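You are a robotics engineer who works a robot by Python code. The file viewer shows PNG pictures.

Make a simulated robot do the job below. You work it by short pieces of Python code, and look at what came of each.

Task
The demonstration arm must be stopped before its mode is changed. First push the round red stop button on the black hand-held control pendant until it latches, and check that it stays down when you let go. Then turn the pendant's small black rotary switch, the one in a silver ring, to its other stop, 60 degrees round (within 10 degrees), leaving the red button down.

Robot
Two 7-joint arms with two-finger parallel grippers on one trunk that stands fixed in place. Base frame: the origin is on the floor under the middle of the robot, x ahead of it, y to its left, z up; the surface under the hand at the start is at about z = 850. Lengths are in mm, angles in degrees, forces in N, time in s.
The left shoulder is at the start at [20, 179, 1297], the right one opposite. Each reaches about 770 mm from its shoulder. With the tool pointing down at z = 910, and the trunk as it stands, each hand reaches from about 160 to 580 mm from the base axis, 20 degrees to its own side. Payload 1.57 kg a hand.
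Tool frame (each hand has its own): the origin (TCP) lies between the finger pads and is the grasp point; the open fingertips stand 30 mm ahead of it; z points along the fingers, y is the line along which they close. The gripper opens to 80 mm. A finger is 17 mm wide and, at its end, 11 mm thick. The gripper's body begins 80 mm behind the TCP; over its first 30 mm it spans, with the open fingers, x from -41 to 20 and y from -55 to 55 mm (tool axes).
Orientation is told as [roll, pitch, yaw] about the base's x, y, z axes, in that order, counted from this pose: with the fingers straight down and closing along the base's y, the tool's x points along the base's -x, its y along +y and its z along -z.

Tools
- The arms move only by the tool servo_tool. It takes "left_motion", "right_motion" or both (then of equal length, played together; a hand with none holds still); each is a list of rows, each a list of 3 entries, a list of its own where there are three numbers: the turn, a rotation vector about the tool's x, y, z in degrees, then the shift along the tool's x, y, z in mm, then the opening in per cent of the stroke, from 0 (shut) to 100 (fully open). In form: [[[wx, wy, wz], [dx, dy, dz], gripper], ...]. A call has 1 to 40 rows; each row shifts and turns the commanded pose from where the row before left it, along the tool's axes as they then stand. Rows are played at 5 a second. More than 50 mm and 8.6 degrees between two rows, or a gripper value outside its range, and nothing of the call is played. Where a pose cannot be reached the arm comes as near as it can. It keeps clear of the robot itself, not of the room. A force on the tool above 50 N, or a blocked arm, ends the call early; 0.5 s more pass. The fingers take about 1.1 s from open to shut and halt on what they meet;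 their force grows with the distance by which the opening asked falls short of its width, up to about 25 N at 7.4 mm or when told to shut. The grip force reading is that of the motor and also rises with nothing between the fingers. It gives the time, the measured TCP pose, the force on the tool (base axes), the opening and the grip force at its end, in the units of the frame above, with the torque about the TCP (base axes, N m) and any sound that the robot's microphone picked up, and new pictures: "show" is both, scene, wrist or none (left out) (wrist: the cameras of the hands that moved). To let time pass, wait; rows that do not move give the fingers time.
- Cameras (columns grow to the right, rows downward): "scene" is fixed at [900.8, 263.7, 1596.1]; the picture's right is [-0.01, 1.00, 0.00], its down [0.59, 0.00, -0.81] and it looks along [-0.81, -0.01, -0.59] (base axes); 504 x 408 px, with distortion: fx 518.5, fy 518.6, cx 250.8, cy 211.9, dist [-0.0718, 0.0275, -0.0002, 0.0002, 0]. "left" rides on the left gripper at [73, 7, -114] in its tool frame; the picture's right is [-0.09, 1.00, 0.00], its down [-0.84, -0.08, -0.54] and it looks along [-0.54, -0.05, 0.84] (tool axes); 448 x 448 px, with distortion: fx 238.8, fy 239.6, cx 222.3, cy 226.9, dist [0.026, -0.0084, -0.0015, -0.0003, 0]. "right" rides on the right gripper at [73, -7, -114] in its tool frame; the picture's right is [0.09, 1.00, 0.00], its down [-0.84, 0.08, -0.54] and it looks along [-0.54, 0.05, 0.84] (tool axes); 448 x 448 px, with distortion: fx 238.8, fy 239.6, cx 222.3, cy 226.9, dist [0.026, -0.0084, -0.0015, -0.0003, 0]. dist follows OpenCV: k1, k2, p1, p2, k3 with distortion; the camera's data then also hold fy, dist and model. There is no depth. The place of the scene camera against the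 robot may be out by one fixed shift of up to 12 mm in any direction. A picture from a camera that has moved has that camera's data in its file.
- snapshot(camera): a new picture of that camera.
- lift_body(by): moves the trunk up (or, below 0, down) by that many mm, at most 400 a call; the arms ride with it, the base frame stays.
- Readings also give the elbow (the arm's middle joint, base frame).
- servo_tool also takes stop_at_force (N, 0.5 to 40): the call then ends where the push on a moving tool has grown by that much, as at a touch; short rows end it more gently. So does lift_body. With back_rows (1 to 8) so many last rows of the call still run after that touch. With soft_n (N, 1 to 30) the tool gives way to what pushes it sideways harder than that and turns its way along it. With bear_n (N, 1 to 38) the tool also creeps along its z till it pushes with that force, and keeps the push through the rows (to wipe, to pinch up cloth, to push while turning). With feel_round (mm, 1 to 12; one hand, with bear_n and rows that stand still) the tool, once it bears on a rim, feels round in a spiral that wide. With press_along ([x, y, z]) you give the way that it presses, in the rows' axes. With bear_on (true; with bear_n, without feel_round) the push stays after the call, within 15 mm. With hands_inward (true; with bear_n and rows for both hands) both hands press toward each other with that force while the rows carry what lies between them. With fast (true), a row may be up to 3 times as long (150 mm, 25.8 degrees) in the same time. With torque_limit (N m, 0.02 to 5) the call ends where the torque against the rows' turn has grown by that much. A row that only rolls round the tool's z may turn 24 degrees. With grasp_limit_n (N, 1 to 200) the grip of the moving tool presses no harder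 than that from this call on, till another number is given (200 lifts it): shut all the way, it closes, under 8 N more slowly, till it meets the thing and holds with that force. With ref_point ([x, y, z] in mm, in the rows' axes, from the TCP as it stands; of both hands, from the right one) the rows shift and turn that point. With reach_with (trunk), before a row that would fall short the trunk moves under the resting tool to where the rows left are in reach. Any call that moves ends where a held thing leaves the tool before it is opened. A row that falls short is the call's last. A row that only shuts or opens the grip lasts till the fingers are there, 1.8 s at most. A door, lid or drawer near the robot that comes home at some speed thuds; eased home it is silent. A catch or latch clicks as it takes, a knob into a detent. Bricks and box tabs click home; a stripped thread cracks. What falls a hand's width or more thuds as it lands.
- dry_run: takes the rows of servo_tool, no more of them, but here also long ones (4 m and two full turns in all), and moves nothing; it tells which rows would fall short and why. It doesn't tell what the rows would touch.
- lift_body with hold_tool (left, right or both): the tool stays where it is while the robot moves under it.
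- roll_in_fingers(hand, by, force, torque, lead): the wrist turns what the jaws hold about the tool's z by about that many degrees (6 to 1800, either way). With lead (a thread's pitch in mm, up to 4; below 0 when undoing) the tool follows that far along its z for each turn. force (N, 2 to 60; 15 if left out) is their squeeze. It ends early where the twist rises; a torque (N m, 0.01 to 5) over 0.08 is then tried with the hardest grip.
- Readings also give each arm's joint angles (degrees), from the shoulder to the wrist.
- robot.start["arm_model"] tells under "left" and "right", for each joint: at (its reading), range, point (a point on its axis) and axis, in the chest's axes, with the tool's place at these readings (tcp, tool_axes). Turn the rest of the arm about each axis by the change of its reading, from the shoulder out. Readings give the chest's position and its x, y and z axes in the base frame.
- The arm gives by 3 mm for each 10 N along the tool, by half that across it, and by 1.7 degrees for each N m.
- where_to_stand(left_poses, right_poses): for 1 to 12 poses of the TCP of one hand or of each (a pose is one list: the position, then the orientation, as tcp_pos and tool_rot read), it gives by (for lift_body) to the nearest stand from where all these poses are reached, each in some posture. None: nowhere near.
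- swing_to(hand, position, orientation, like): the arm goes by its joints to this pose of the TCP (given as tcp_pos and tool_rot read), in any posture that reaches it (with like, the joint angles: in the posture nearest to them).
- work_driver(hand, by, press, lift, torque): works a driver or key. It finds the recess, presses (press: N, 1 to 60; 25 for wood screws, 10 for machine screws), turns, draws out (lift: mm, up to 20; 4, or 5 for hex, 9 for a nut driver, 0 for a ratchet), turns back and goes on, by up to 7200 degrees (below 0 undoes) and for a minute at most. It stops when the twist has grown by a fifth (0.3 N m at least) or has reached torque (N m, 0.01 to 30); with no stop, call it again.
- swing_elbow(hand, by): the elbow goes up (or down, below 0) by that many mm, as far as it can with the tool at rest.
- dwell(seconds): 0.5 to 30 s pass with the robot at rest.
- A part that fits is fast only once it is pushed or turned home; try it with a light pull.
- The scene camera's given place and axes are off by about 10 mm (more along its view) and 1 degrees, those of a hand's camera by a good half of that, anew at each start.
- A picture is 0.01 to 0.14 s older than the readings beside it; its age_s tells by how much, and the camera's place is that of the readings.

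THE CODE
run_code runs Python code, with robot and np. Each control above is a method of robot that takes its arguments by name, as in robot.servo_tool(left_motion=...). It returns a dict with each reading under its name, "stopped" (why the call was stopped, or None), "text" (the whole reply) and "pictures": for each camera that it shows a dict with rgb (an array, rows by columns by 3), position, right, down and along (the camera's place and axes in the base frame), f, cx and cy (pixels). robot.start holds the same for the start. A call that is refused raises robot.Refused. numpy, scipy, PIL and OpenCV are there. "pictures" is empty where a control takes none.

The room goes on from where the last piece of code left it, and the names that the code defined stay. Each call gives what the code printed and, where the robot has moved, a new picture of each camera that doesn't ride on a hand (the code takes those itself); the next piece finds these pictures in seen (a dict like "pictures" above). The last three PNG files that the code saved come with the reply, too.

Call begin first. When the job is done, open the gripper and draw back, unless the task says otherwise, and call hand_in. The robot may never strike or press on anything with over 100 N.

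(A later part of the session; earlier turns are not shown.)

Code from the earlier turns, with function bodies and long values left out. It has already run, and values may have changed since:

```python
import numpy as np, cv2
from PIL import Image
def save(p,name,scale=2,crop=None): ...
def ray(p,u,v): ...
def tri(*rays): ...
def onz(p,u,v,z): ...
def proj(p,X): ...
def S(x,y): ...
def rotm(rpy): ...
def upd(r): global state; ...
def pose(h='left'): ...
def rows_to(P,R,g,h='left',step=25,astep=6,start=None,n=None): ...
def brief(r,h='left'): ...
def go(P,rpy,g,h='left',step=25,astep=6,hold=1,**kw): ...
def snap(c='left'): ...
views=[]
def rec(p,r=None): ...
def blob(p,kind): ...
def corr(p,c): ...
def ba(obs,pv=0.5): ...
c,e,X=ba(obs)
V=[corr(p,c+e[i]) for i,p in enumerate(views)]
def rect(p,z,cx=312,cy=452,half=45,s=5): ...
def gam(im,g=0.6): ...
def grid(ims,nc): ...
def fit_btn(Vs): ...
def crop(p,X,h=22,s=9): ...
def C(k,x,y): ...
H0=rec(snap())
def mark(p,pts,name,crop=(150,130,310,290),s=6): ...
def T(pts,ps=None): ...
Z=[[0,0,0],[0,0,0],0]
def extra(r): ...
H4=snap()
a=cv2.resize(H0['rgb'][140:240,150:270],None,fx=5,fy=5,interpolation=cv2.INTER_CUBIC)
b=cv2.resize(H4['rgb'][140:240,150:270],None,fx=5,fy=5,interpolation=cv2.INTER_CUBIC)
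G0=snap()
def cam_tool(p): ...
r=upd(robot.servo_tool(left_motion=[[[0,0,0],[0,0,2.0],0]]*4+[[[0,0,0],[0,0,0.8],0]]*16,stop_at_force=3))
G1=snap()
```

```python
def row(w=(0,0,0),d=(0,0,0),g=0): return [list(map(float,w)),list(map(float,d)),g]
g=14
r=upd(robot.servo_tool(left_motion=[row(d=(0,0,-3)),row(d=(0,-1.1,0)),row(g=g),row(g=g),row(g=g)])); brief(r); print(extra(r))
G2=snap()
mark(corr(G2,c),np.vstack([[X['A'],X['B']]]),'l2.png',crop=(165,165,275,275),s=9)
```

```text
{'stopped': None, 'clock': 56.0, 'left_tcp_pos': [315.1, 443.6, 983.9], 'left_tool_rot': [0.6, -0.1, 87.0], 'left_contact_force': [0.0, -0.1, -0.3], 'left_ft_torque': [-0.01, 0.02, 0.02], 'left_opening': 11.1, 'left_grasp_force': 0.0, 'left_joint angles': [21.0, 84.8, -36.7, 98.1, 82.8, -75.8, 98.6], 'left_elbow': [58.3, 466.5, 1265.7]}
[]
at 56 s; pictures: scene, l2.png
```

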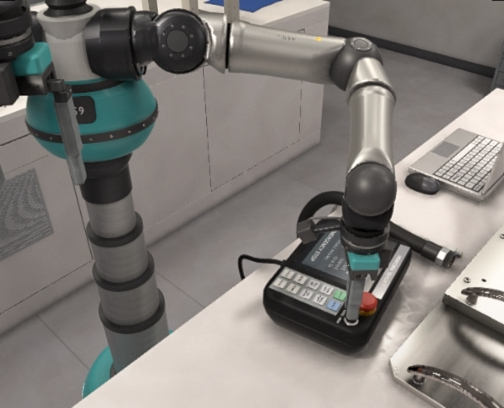

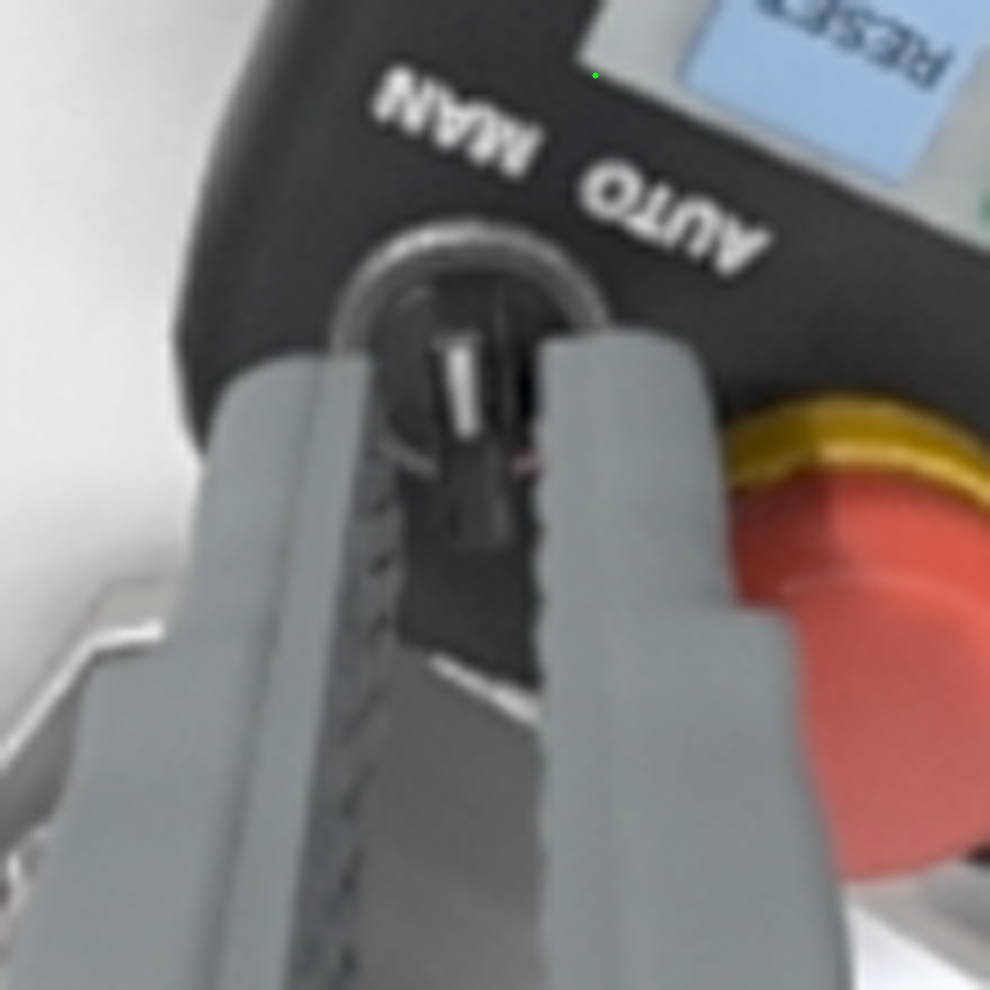

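```python
r=upd(robot.servo_tool(left_motion=[row(d=(-0.8,0.2,0),g=g)]+[row(d=(0,0,1.0),g=g)]*11+[row(g=g)]*3,stop_at_force=3)); brief(r); print(extra(r))
G3=snap()
mark(corr(G3,c),np.vstack([[X['A'],X['B']]]),'l2.png',crop=(165,165,275,275),s=9)
save(snap('scene'),'a.png',10,(315,270,395,350))
```

```text
{'stopped': None, 'clock': 59.2, 'left_tcp_pos': [315.0, 443.1, 972.8], 'left_tool_rot': [0.6, 0.0, 87.0], 'left_contact_force': [-0.2, 0.0, 0.4], 'left_ft_torque': [0.0, -0.05, 0.02], 'left_opening': 11.1, 'left_grasp_force': 0.1, 'left_joint angles': [20.4, 83.6, -37.2, 96.8, 81.8, -74.7, 98.1], 'left_elbow': [59.2, 466.5, 1258.9]}
[]
at 59 s; pictures: scene, l2.png, a.png
```

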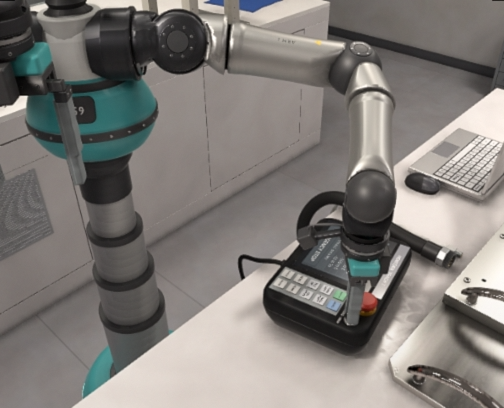

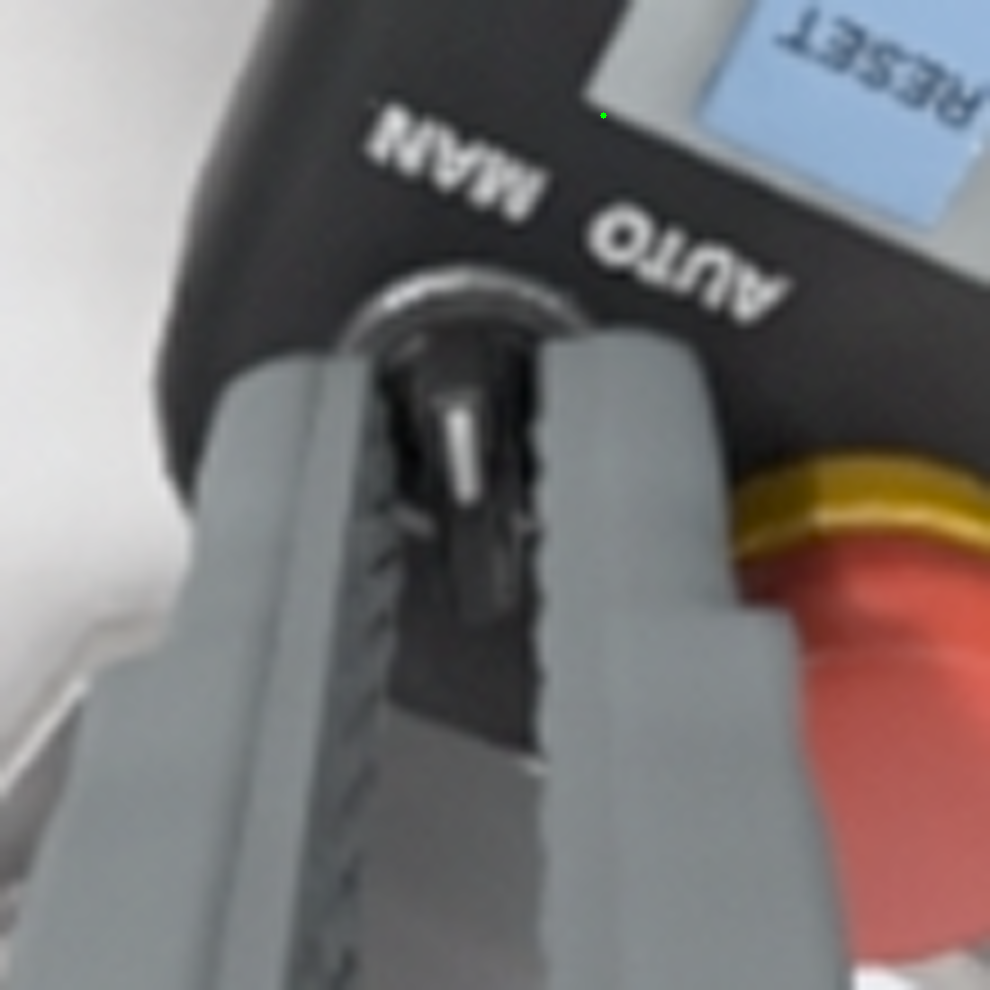

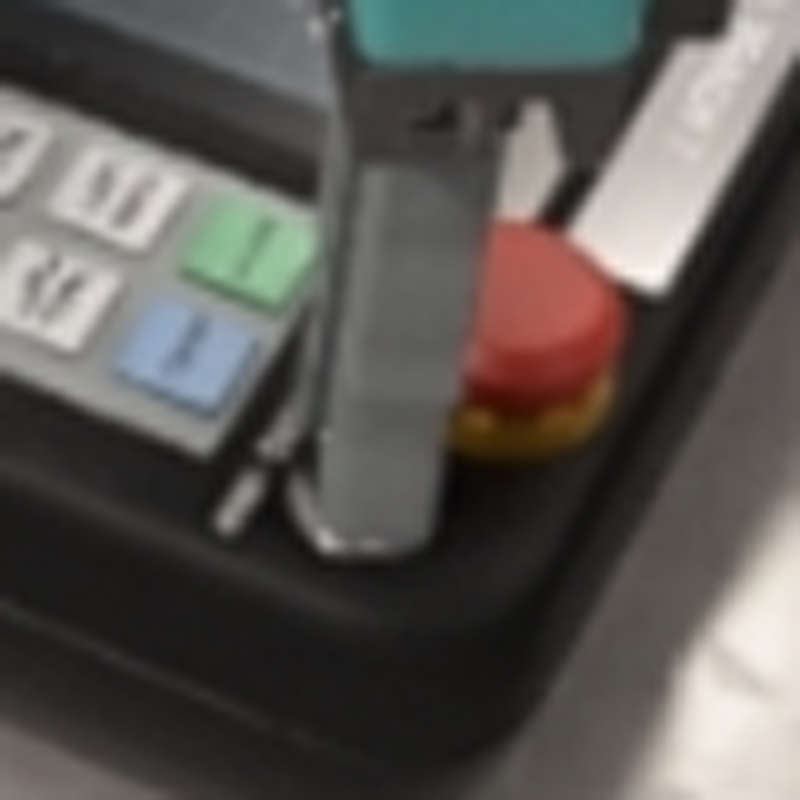

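```python
r=upd(robot.servo_tool(left_motion=[row(g=0)]*4)); brief(r); print(extra(r))
def st(r): print(r['left_tcp_pos'],r['left_tool_rot'],r['left_contact_force'],r['left_ft_torque'],r['left_opening'],r['left_grasp_force'],extra(r))
for i in range(3):
    r=upd(robot.servo_tool(left_motion=[row(w=(0,0,2.5))]*2+[Z,Z],torque_limit=0.4)); st(r)
    if r['stopped'] or np.linalg.norm(r['left_contact_force'])>8: break
G4=snap()
mark(corr(G4,c),np.vstack([[X['A'],X['B']]]),'l2.png',crop=(165,165,275,275),s=9)
```

```text
{'stopped': None, 'clock': 60.4, 'left_tcp_pos': [314.9, 443.1, 972.8], 'left_tool_rot': [0.4, -0.1, 86.7], 'left_contact_force': [0.8, -0.3, -0.7], 'left_ft_torque': [-0.01, -0.01, -0.27], 'left_opening': 5.9, 'left_grasp_force': 24.5, 'left_joint angles': [20.4, 83.7, -37.2, 96.9, 81.8, -74.6, 97.9], 'left_elbow': [59.2, 466.5, 1258.9]}
[]
[314.8, 443.1, 972.8] [0.3, 0.0, 82.5] [-0.1, 0.0, -0.1] [-0.02, -0.03, 0.04] 5.9 24.9 []
[314.7, 443.1, 972.8] [0.3, 0.0, 77.3] [0.3, 0.6, 0.2] [-0.02, -0.01, 0.0] 5.9 24.8 []
[314.6, 443.1, 972.8] [0.3, 0.1, 72.5] [-0.4, 0.0, -0.8] [-0.02, -0.01, 0.01] 5.9 25.7 []
at 63 s; pictures: scene, l2.png
```

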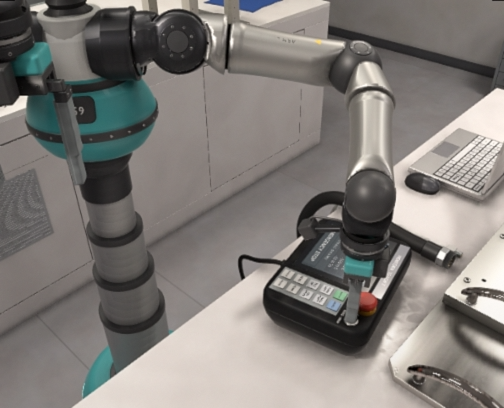

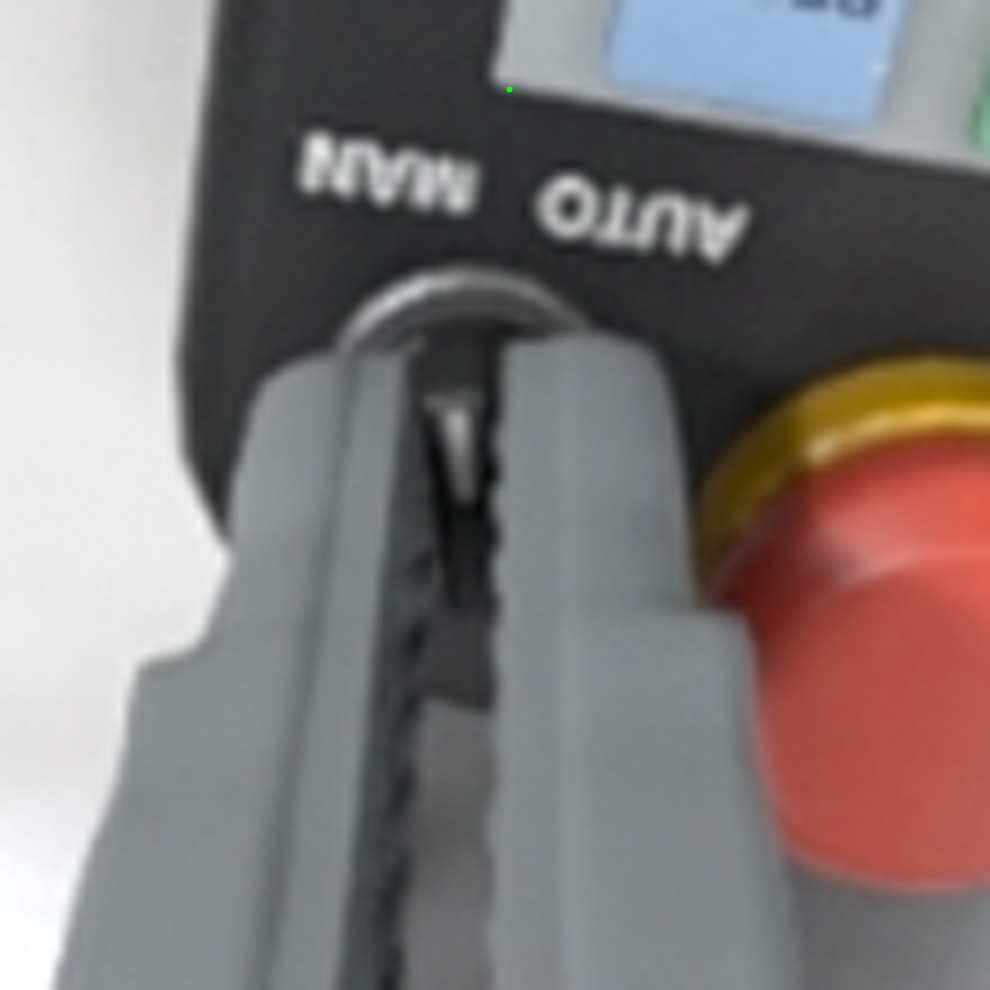

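```python
for i in range(4):
    r=upd(robot.servo_tool(left_motion=[row(w=(0,0,2.5))]*4+[Z,Z],torque_limit=0.25)); st(r)
    if r['stopped'] or np.linalg.norm(r['left_contact_force'])>7: break
else:
    for i in range(7):
        r=upd(robot.servo_tool(left_motion=[row(w=(0,0,1.5))]+[Z,Z,Z],torque_limit=0.25)); st(r)
        if r['stopped'] or r['left_ft_torque'][2]>0.13 or np.linalg.norm(r['left_contact_force'])>7: break
G5=snap()
mark(corr(G5,c),np.vstack([[X['A'],X['B']]]),'l2.png',crop=(165,165,275,275),s=9)
```

```text
[315.3, 445.2, 970.2] [0.3, 0.0, 62.2] [0.2, -0.5, 0.4] [0.01, -0.01, 0.03] 5.9 24.6 []
[315.1, 445.3, 970.2] [0.3, 0.0, 52.3] [0.2, 0.5, 0.5] [-0.05, -0.01, 0.0] 5.9 24.9 []
[315.0, 445.0, 970.2] [0.3, 0.1, 42.4] [0.1, 1.4, 0.2] [-0.01, 0.0, 0.02] 5.9 25.2 []
[314.9, 445.1, 970.2] [0.2, 0.0, 32.3] [-0.9, 0.5, -0.3] [0.02, -0.04, -0.02] 5.9 25.2 []
[314.8, 445.1, 970.2] [0.3, 0.0, 30.7] [-0.4, 0.9, -1.1] [-0.01, -0.01, -0.02] 5.9 25.1 []
[315.2, 445.2, 970.3] [0.3, 0.0, 29.2] [-0.6, -0.3, -0.8] [0.0, 0.1, -0.05] 5.9 25.3 []
[315.2, 445.2, 970.3] [0.1, 0.0, 27.8] [-1.2, 0.3, -0.6] [-0.03, 0.01, -0.02] 5.9 24.9 ['heard: click']
[315.2, 445.3, 970.3] [0.2, 0.1, 26.2] [-0.6, -0.1, -1.2] [0.0, 0.0, -0.01] 5.9 25.5 []
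[315.3, 445.3, 970.3] [0.2, 0.1, 24.8] [0.0, 0.0, 0.2] [-0.02, 0.01, 0.05] 5.9 24.6 []
[315.3, 445.4, 970.3] [0.1, -0.1, 23.4] [-0.2, -1.4, -0.5] [-0.03, 0.0, 0.08] 5.9 25.0 []
[315.4, 445.4, 970.3] [0.1, 0.1, 22.0] [-0.4, -0.4, 0.4] [-0.06, -0.01, 0.09] 5.8 25.0 []
at 75 s; pictures: scene, l2.png
```

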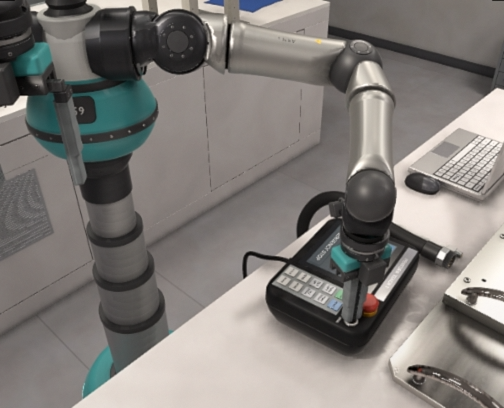

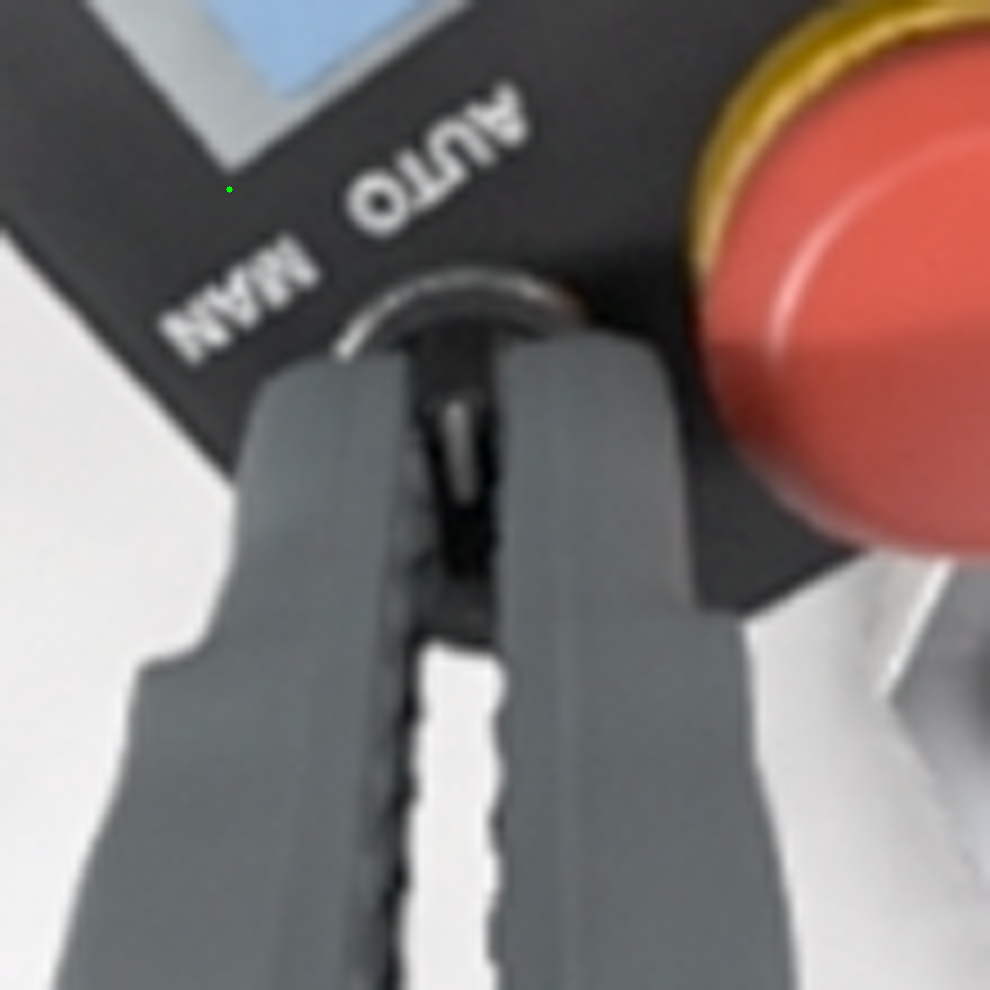

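```python
r=upd(robot.servo_tool(left_motion=[row(w=(0,0,-0.8)),Z,row(g=13),row(g=13),row(g=13),row(g=13)])); st(r)
r=upd(robot.servo_tool(left_motion=[row(d=(0,0,-2.5),g=13)]*10+[row(d=(0,0,-10),g=13)]*3,stop_at_force=5)); st(r)
if not r['stopped']:
    r=go([305,435,1035],[0,0,25],100,hold=4)
    F0=snap(); save(F0,'l.png')
    save(snap('scene'),'a.png',5,(230,180,470,380))
```

```text
[315.8, 445.3, 970.6] [0.0, 0.1, 22.4] [-0.2, -0.2, 0.0] [-0.01, -0.01, -0.01] 10.7 0.0 []
[315.3, 445.3, 1025.8] [0.0, 0.1, 22.4] [-0.7, 0.3, -0.2] [0.02, 0.01, 0.01] 10.7 0.0 []
{'stopped': None, 'clock': 82.6, 'left_tcp_pos': [304.3, 435.6, 1036.1], 'left_tool_rot': [0.2, 0.0, 25.1], 'left_contact_force': [0.0, -0.1, -0.8], 'left_ft_torque': [-0.03, -0.02, 0.01], 'left_opening': 80.2, 'left_grasp_force': 0.0, 'left_joint angles': [22.6, 92.6, -34.7, 105.3, 89.0, -77.8, 39.2], 'left_elbow': [42.2, 469.3, 1304.3]}
at 83 s; pictures: scene, l.png, a.png
```

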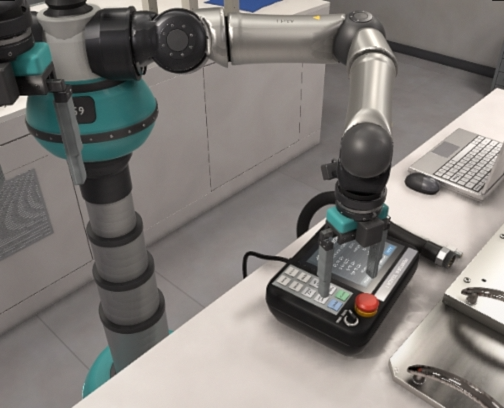

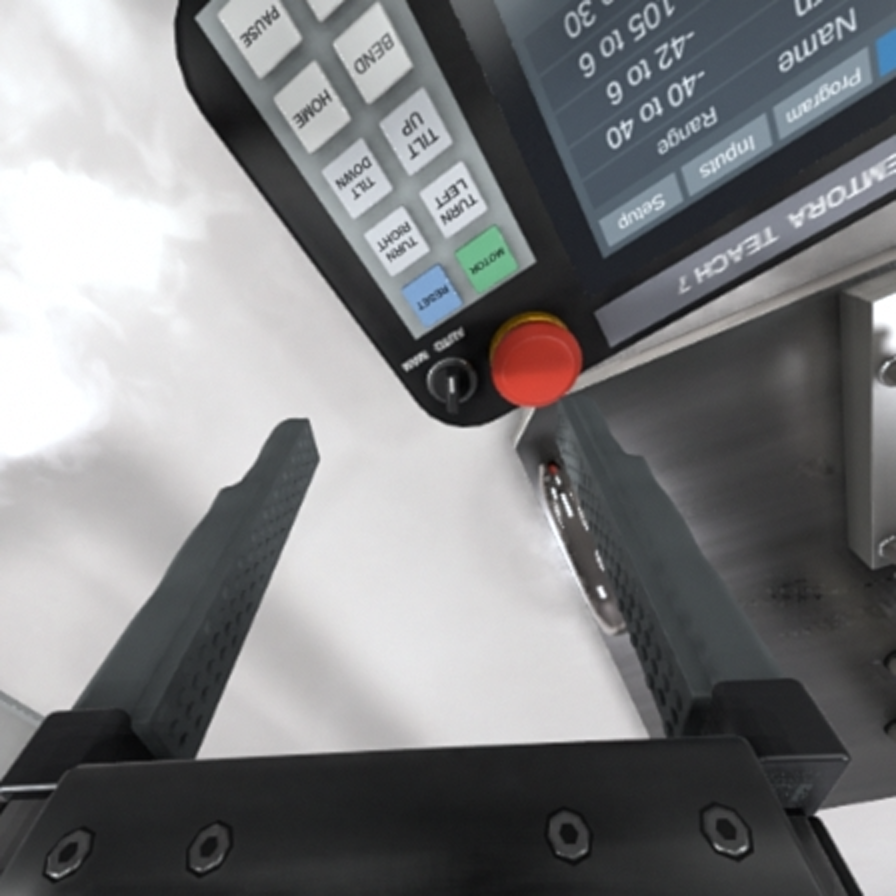

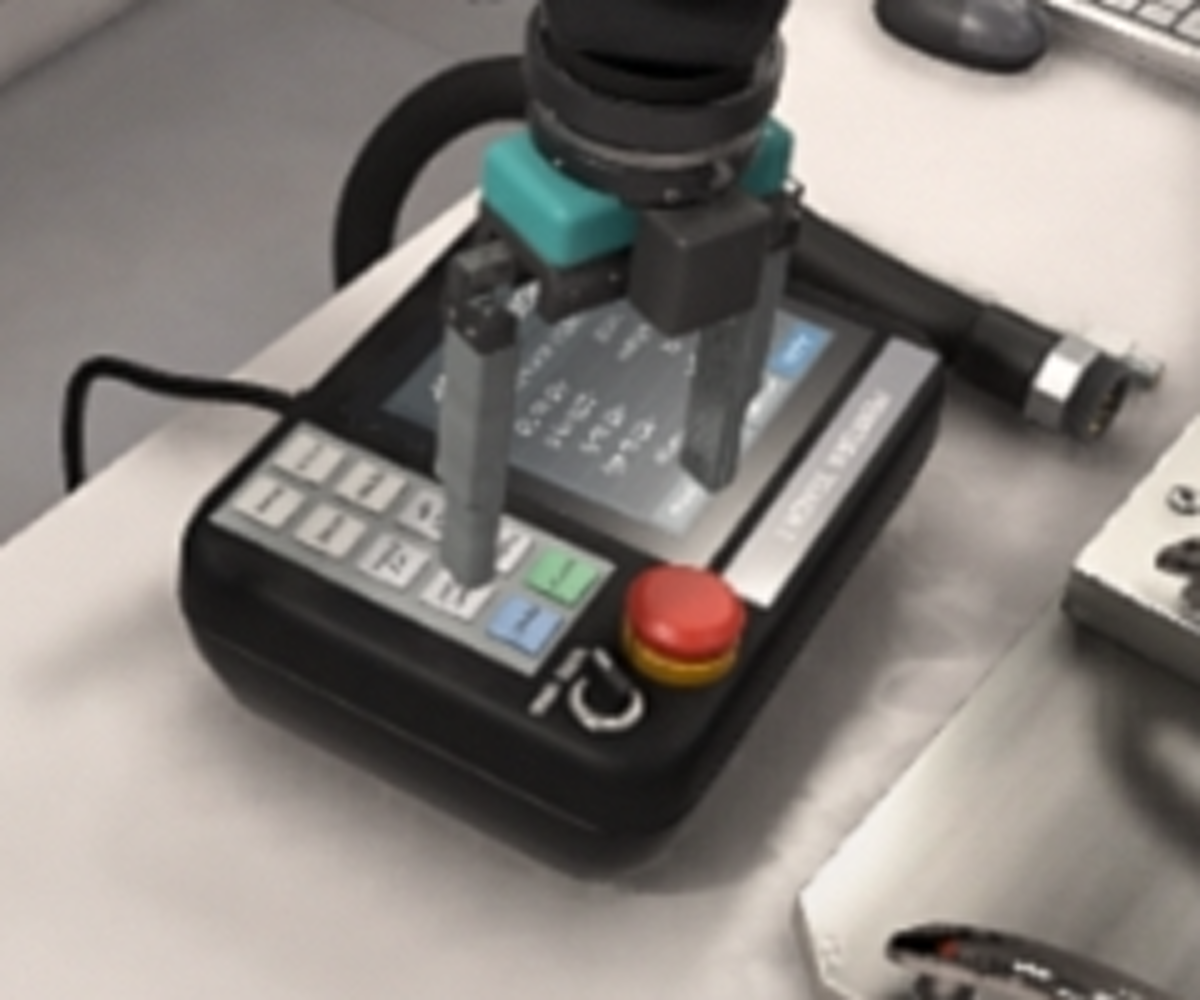

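```python
q=corr(F0,c)
def P2(x,y,z): return onz(q,(x+.5)/2-.5,(y+.5)/2-.5,z)
A_,B_,D_=P2(419,339,942),P2(535,262,942),P2(196,16,942)
pa=np.degrees(np.arctan2(*(A_-D_)[[1,0]])); print('pendant axis',pa,A_,B_,D_)
def bar_angle(p,z=957.4):
    im=rect(p,z,cx=314.2,cy=444.4,half=20,s=10); gy=im.mean(2)
    j,i=np.meshgrid(np.arange(400),np.arange(400)); rr=np.hypot(j-200,i-200)
    sub=np.where(rr<60,gy,0); k=np.unravel_index(sub.argmax(),sub.shape)
    m=(gy>0.7*gy[k]).astype(np.uint8); n,lab=cv2.connectedComponents(m); pts=np.argwhere(lab==lab[k]).astype(float)
    w,v=np.linalg.eigh(np.cov(pts.T)); d=v[:,1]
    return np.degrees(np.arctan2(-d[0],d[1]))%180,gam(im)
a0,i0=bar_angle(V[5]); a1,i1=bar_angle(q); print(a0,a1,'rel',a0-57.0,a1-pa)
Image.fromarray(np.hstack([i0,i1])).save('b.png')
r=go([290,380,1220],[0,0,10],100,hold=2)
robot.dwell(seconds=2)
F1=snap(); save(F1,'l.png')
save(snap('scene'),'a.png',5,(230,180,470,380))
```

```text
pendant axis 53.007417752934145 [301.27 423.5  942.  ] [254.44 457.94 942.  ] [225.47 322.88 942.  ]
87.37121394573622 24.083467805278758 rel 30.371213945736216 -28.923949947655387
{'stopped': None, 'clock': 85.2, 'left_tcp_pos': [291.3, 379.0, 1219.4], 'left_tool_rot': [0.2, 0.1, 10.1], 'left_contact_force': [-0.1, -0.1, 0.0], 'left_ft_torque': [-0.01, -0.01, -0.01], 'left_opening': 80.2, 'left_grasp_force': 0.0, 'left_joint angles': [76.6, 86.0, -49.8, 112.4, 99.9, -115.2, 38.4], 'left_elbow': [67.4, 467.7, 1309.8]}
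at 87 s; pictures: scene, b.png, l.png, a.png
```

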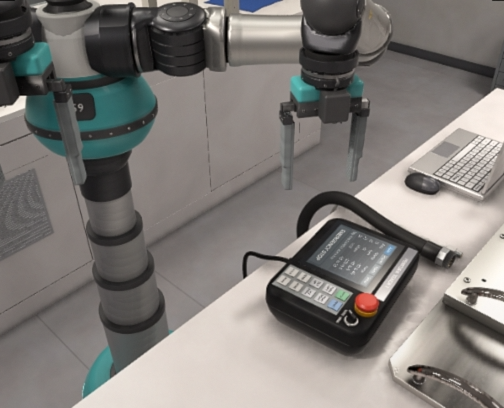

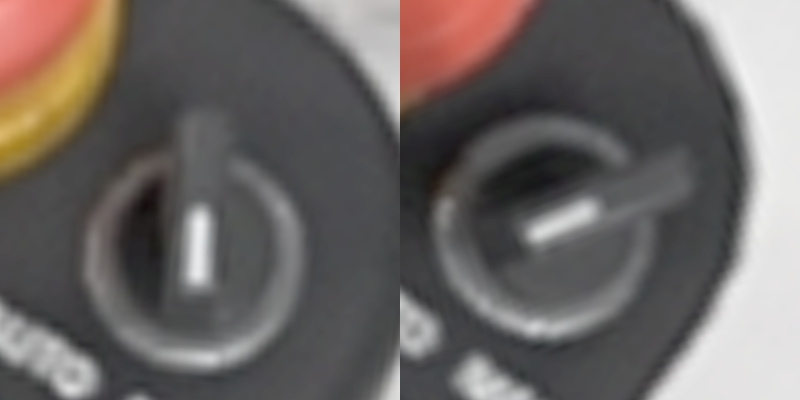

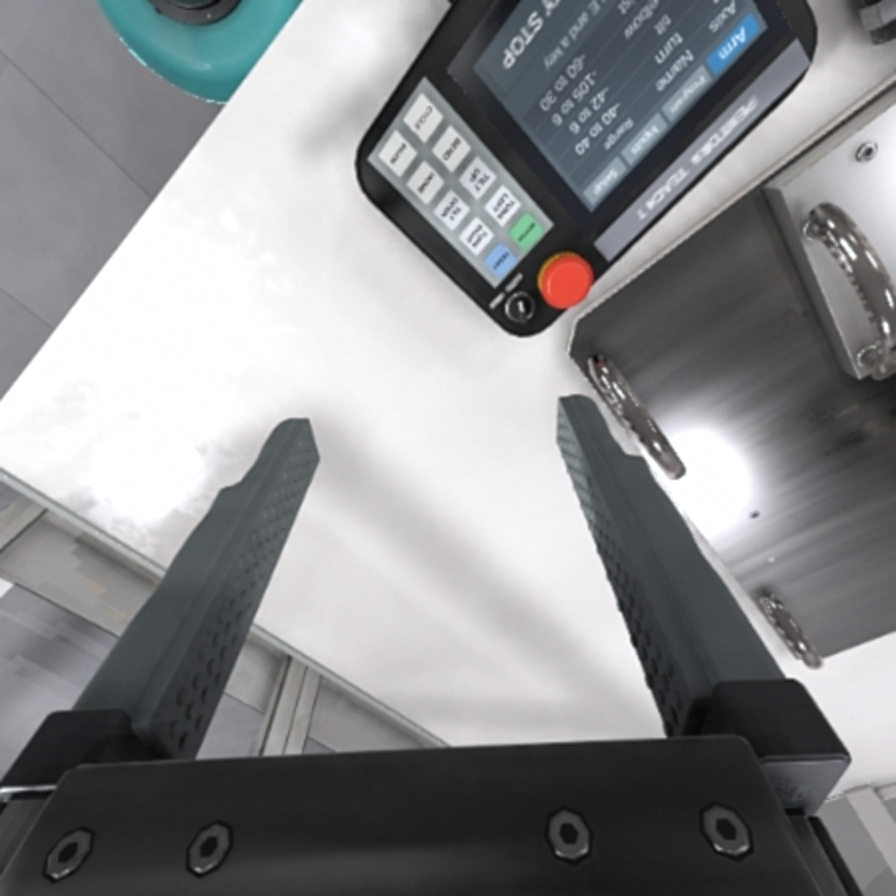

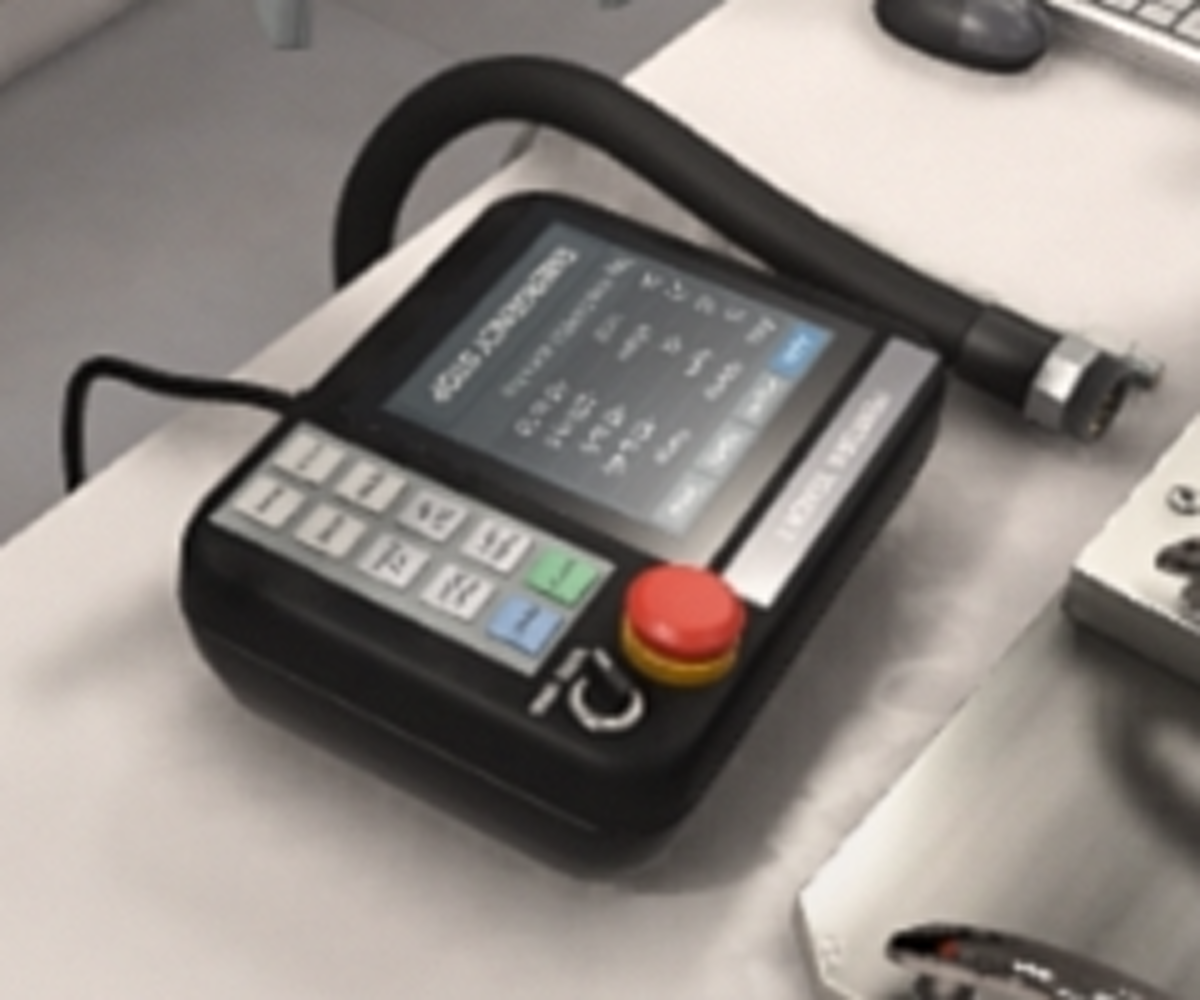

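Request:
hand_in()

```text
Handed in.
```

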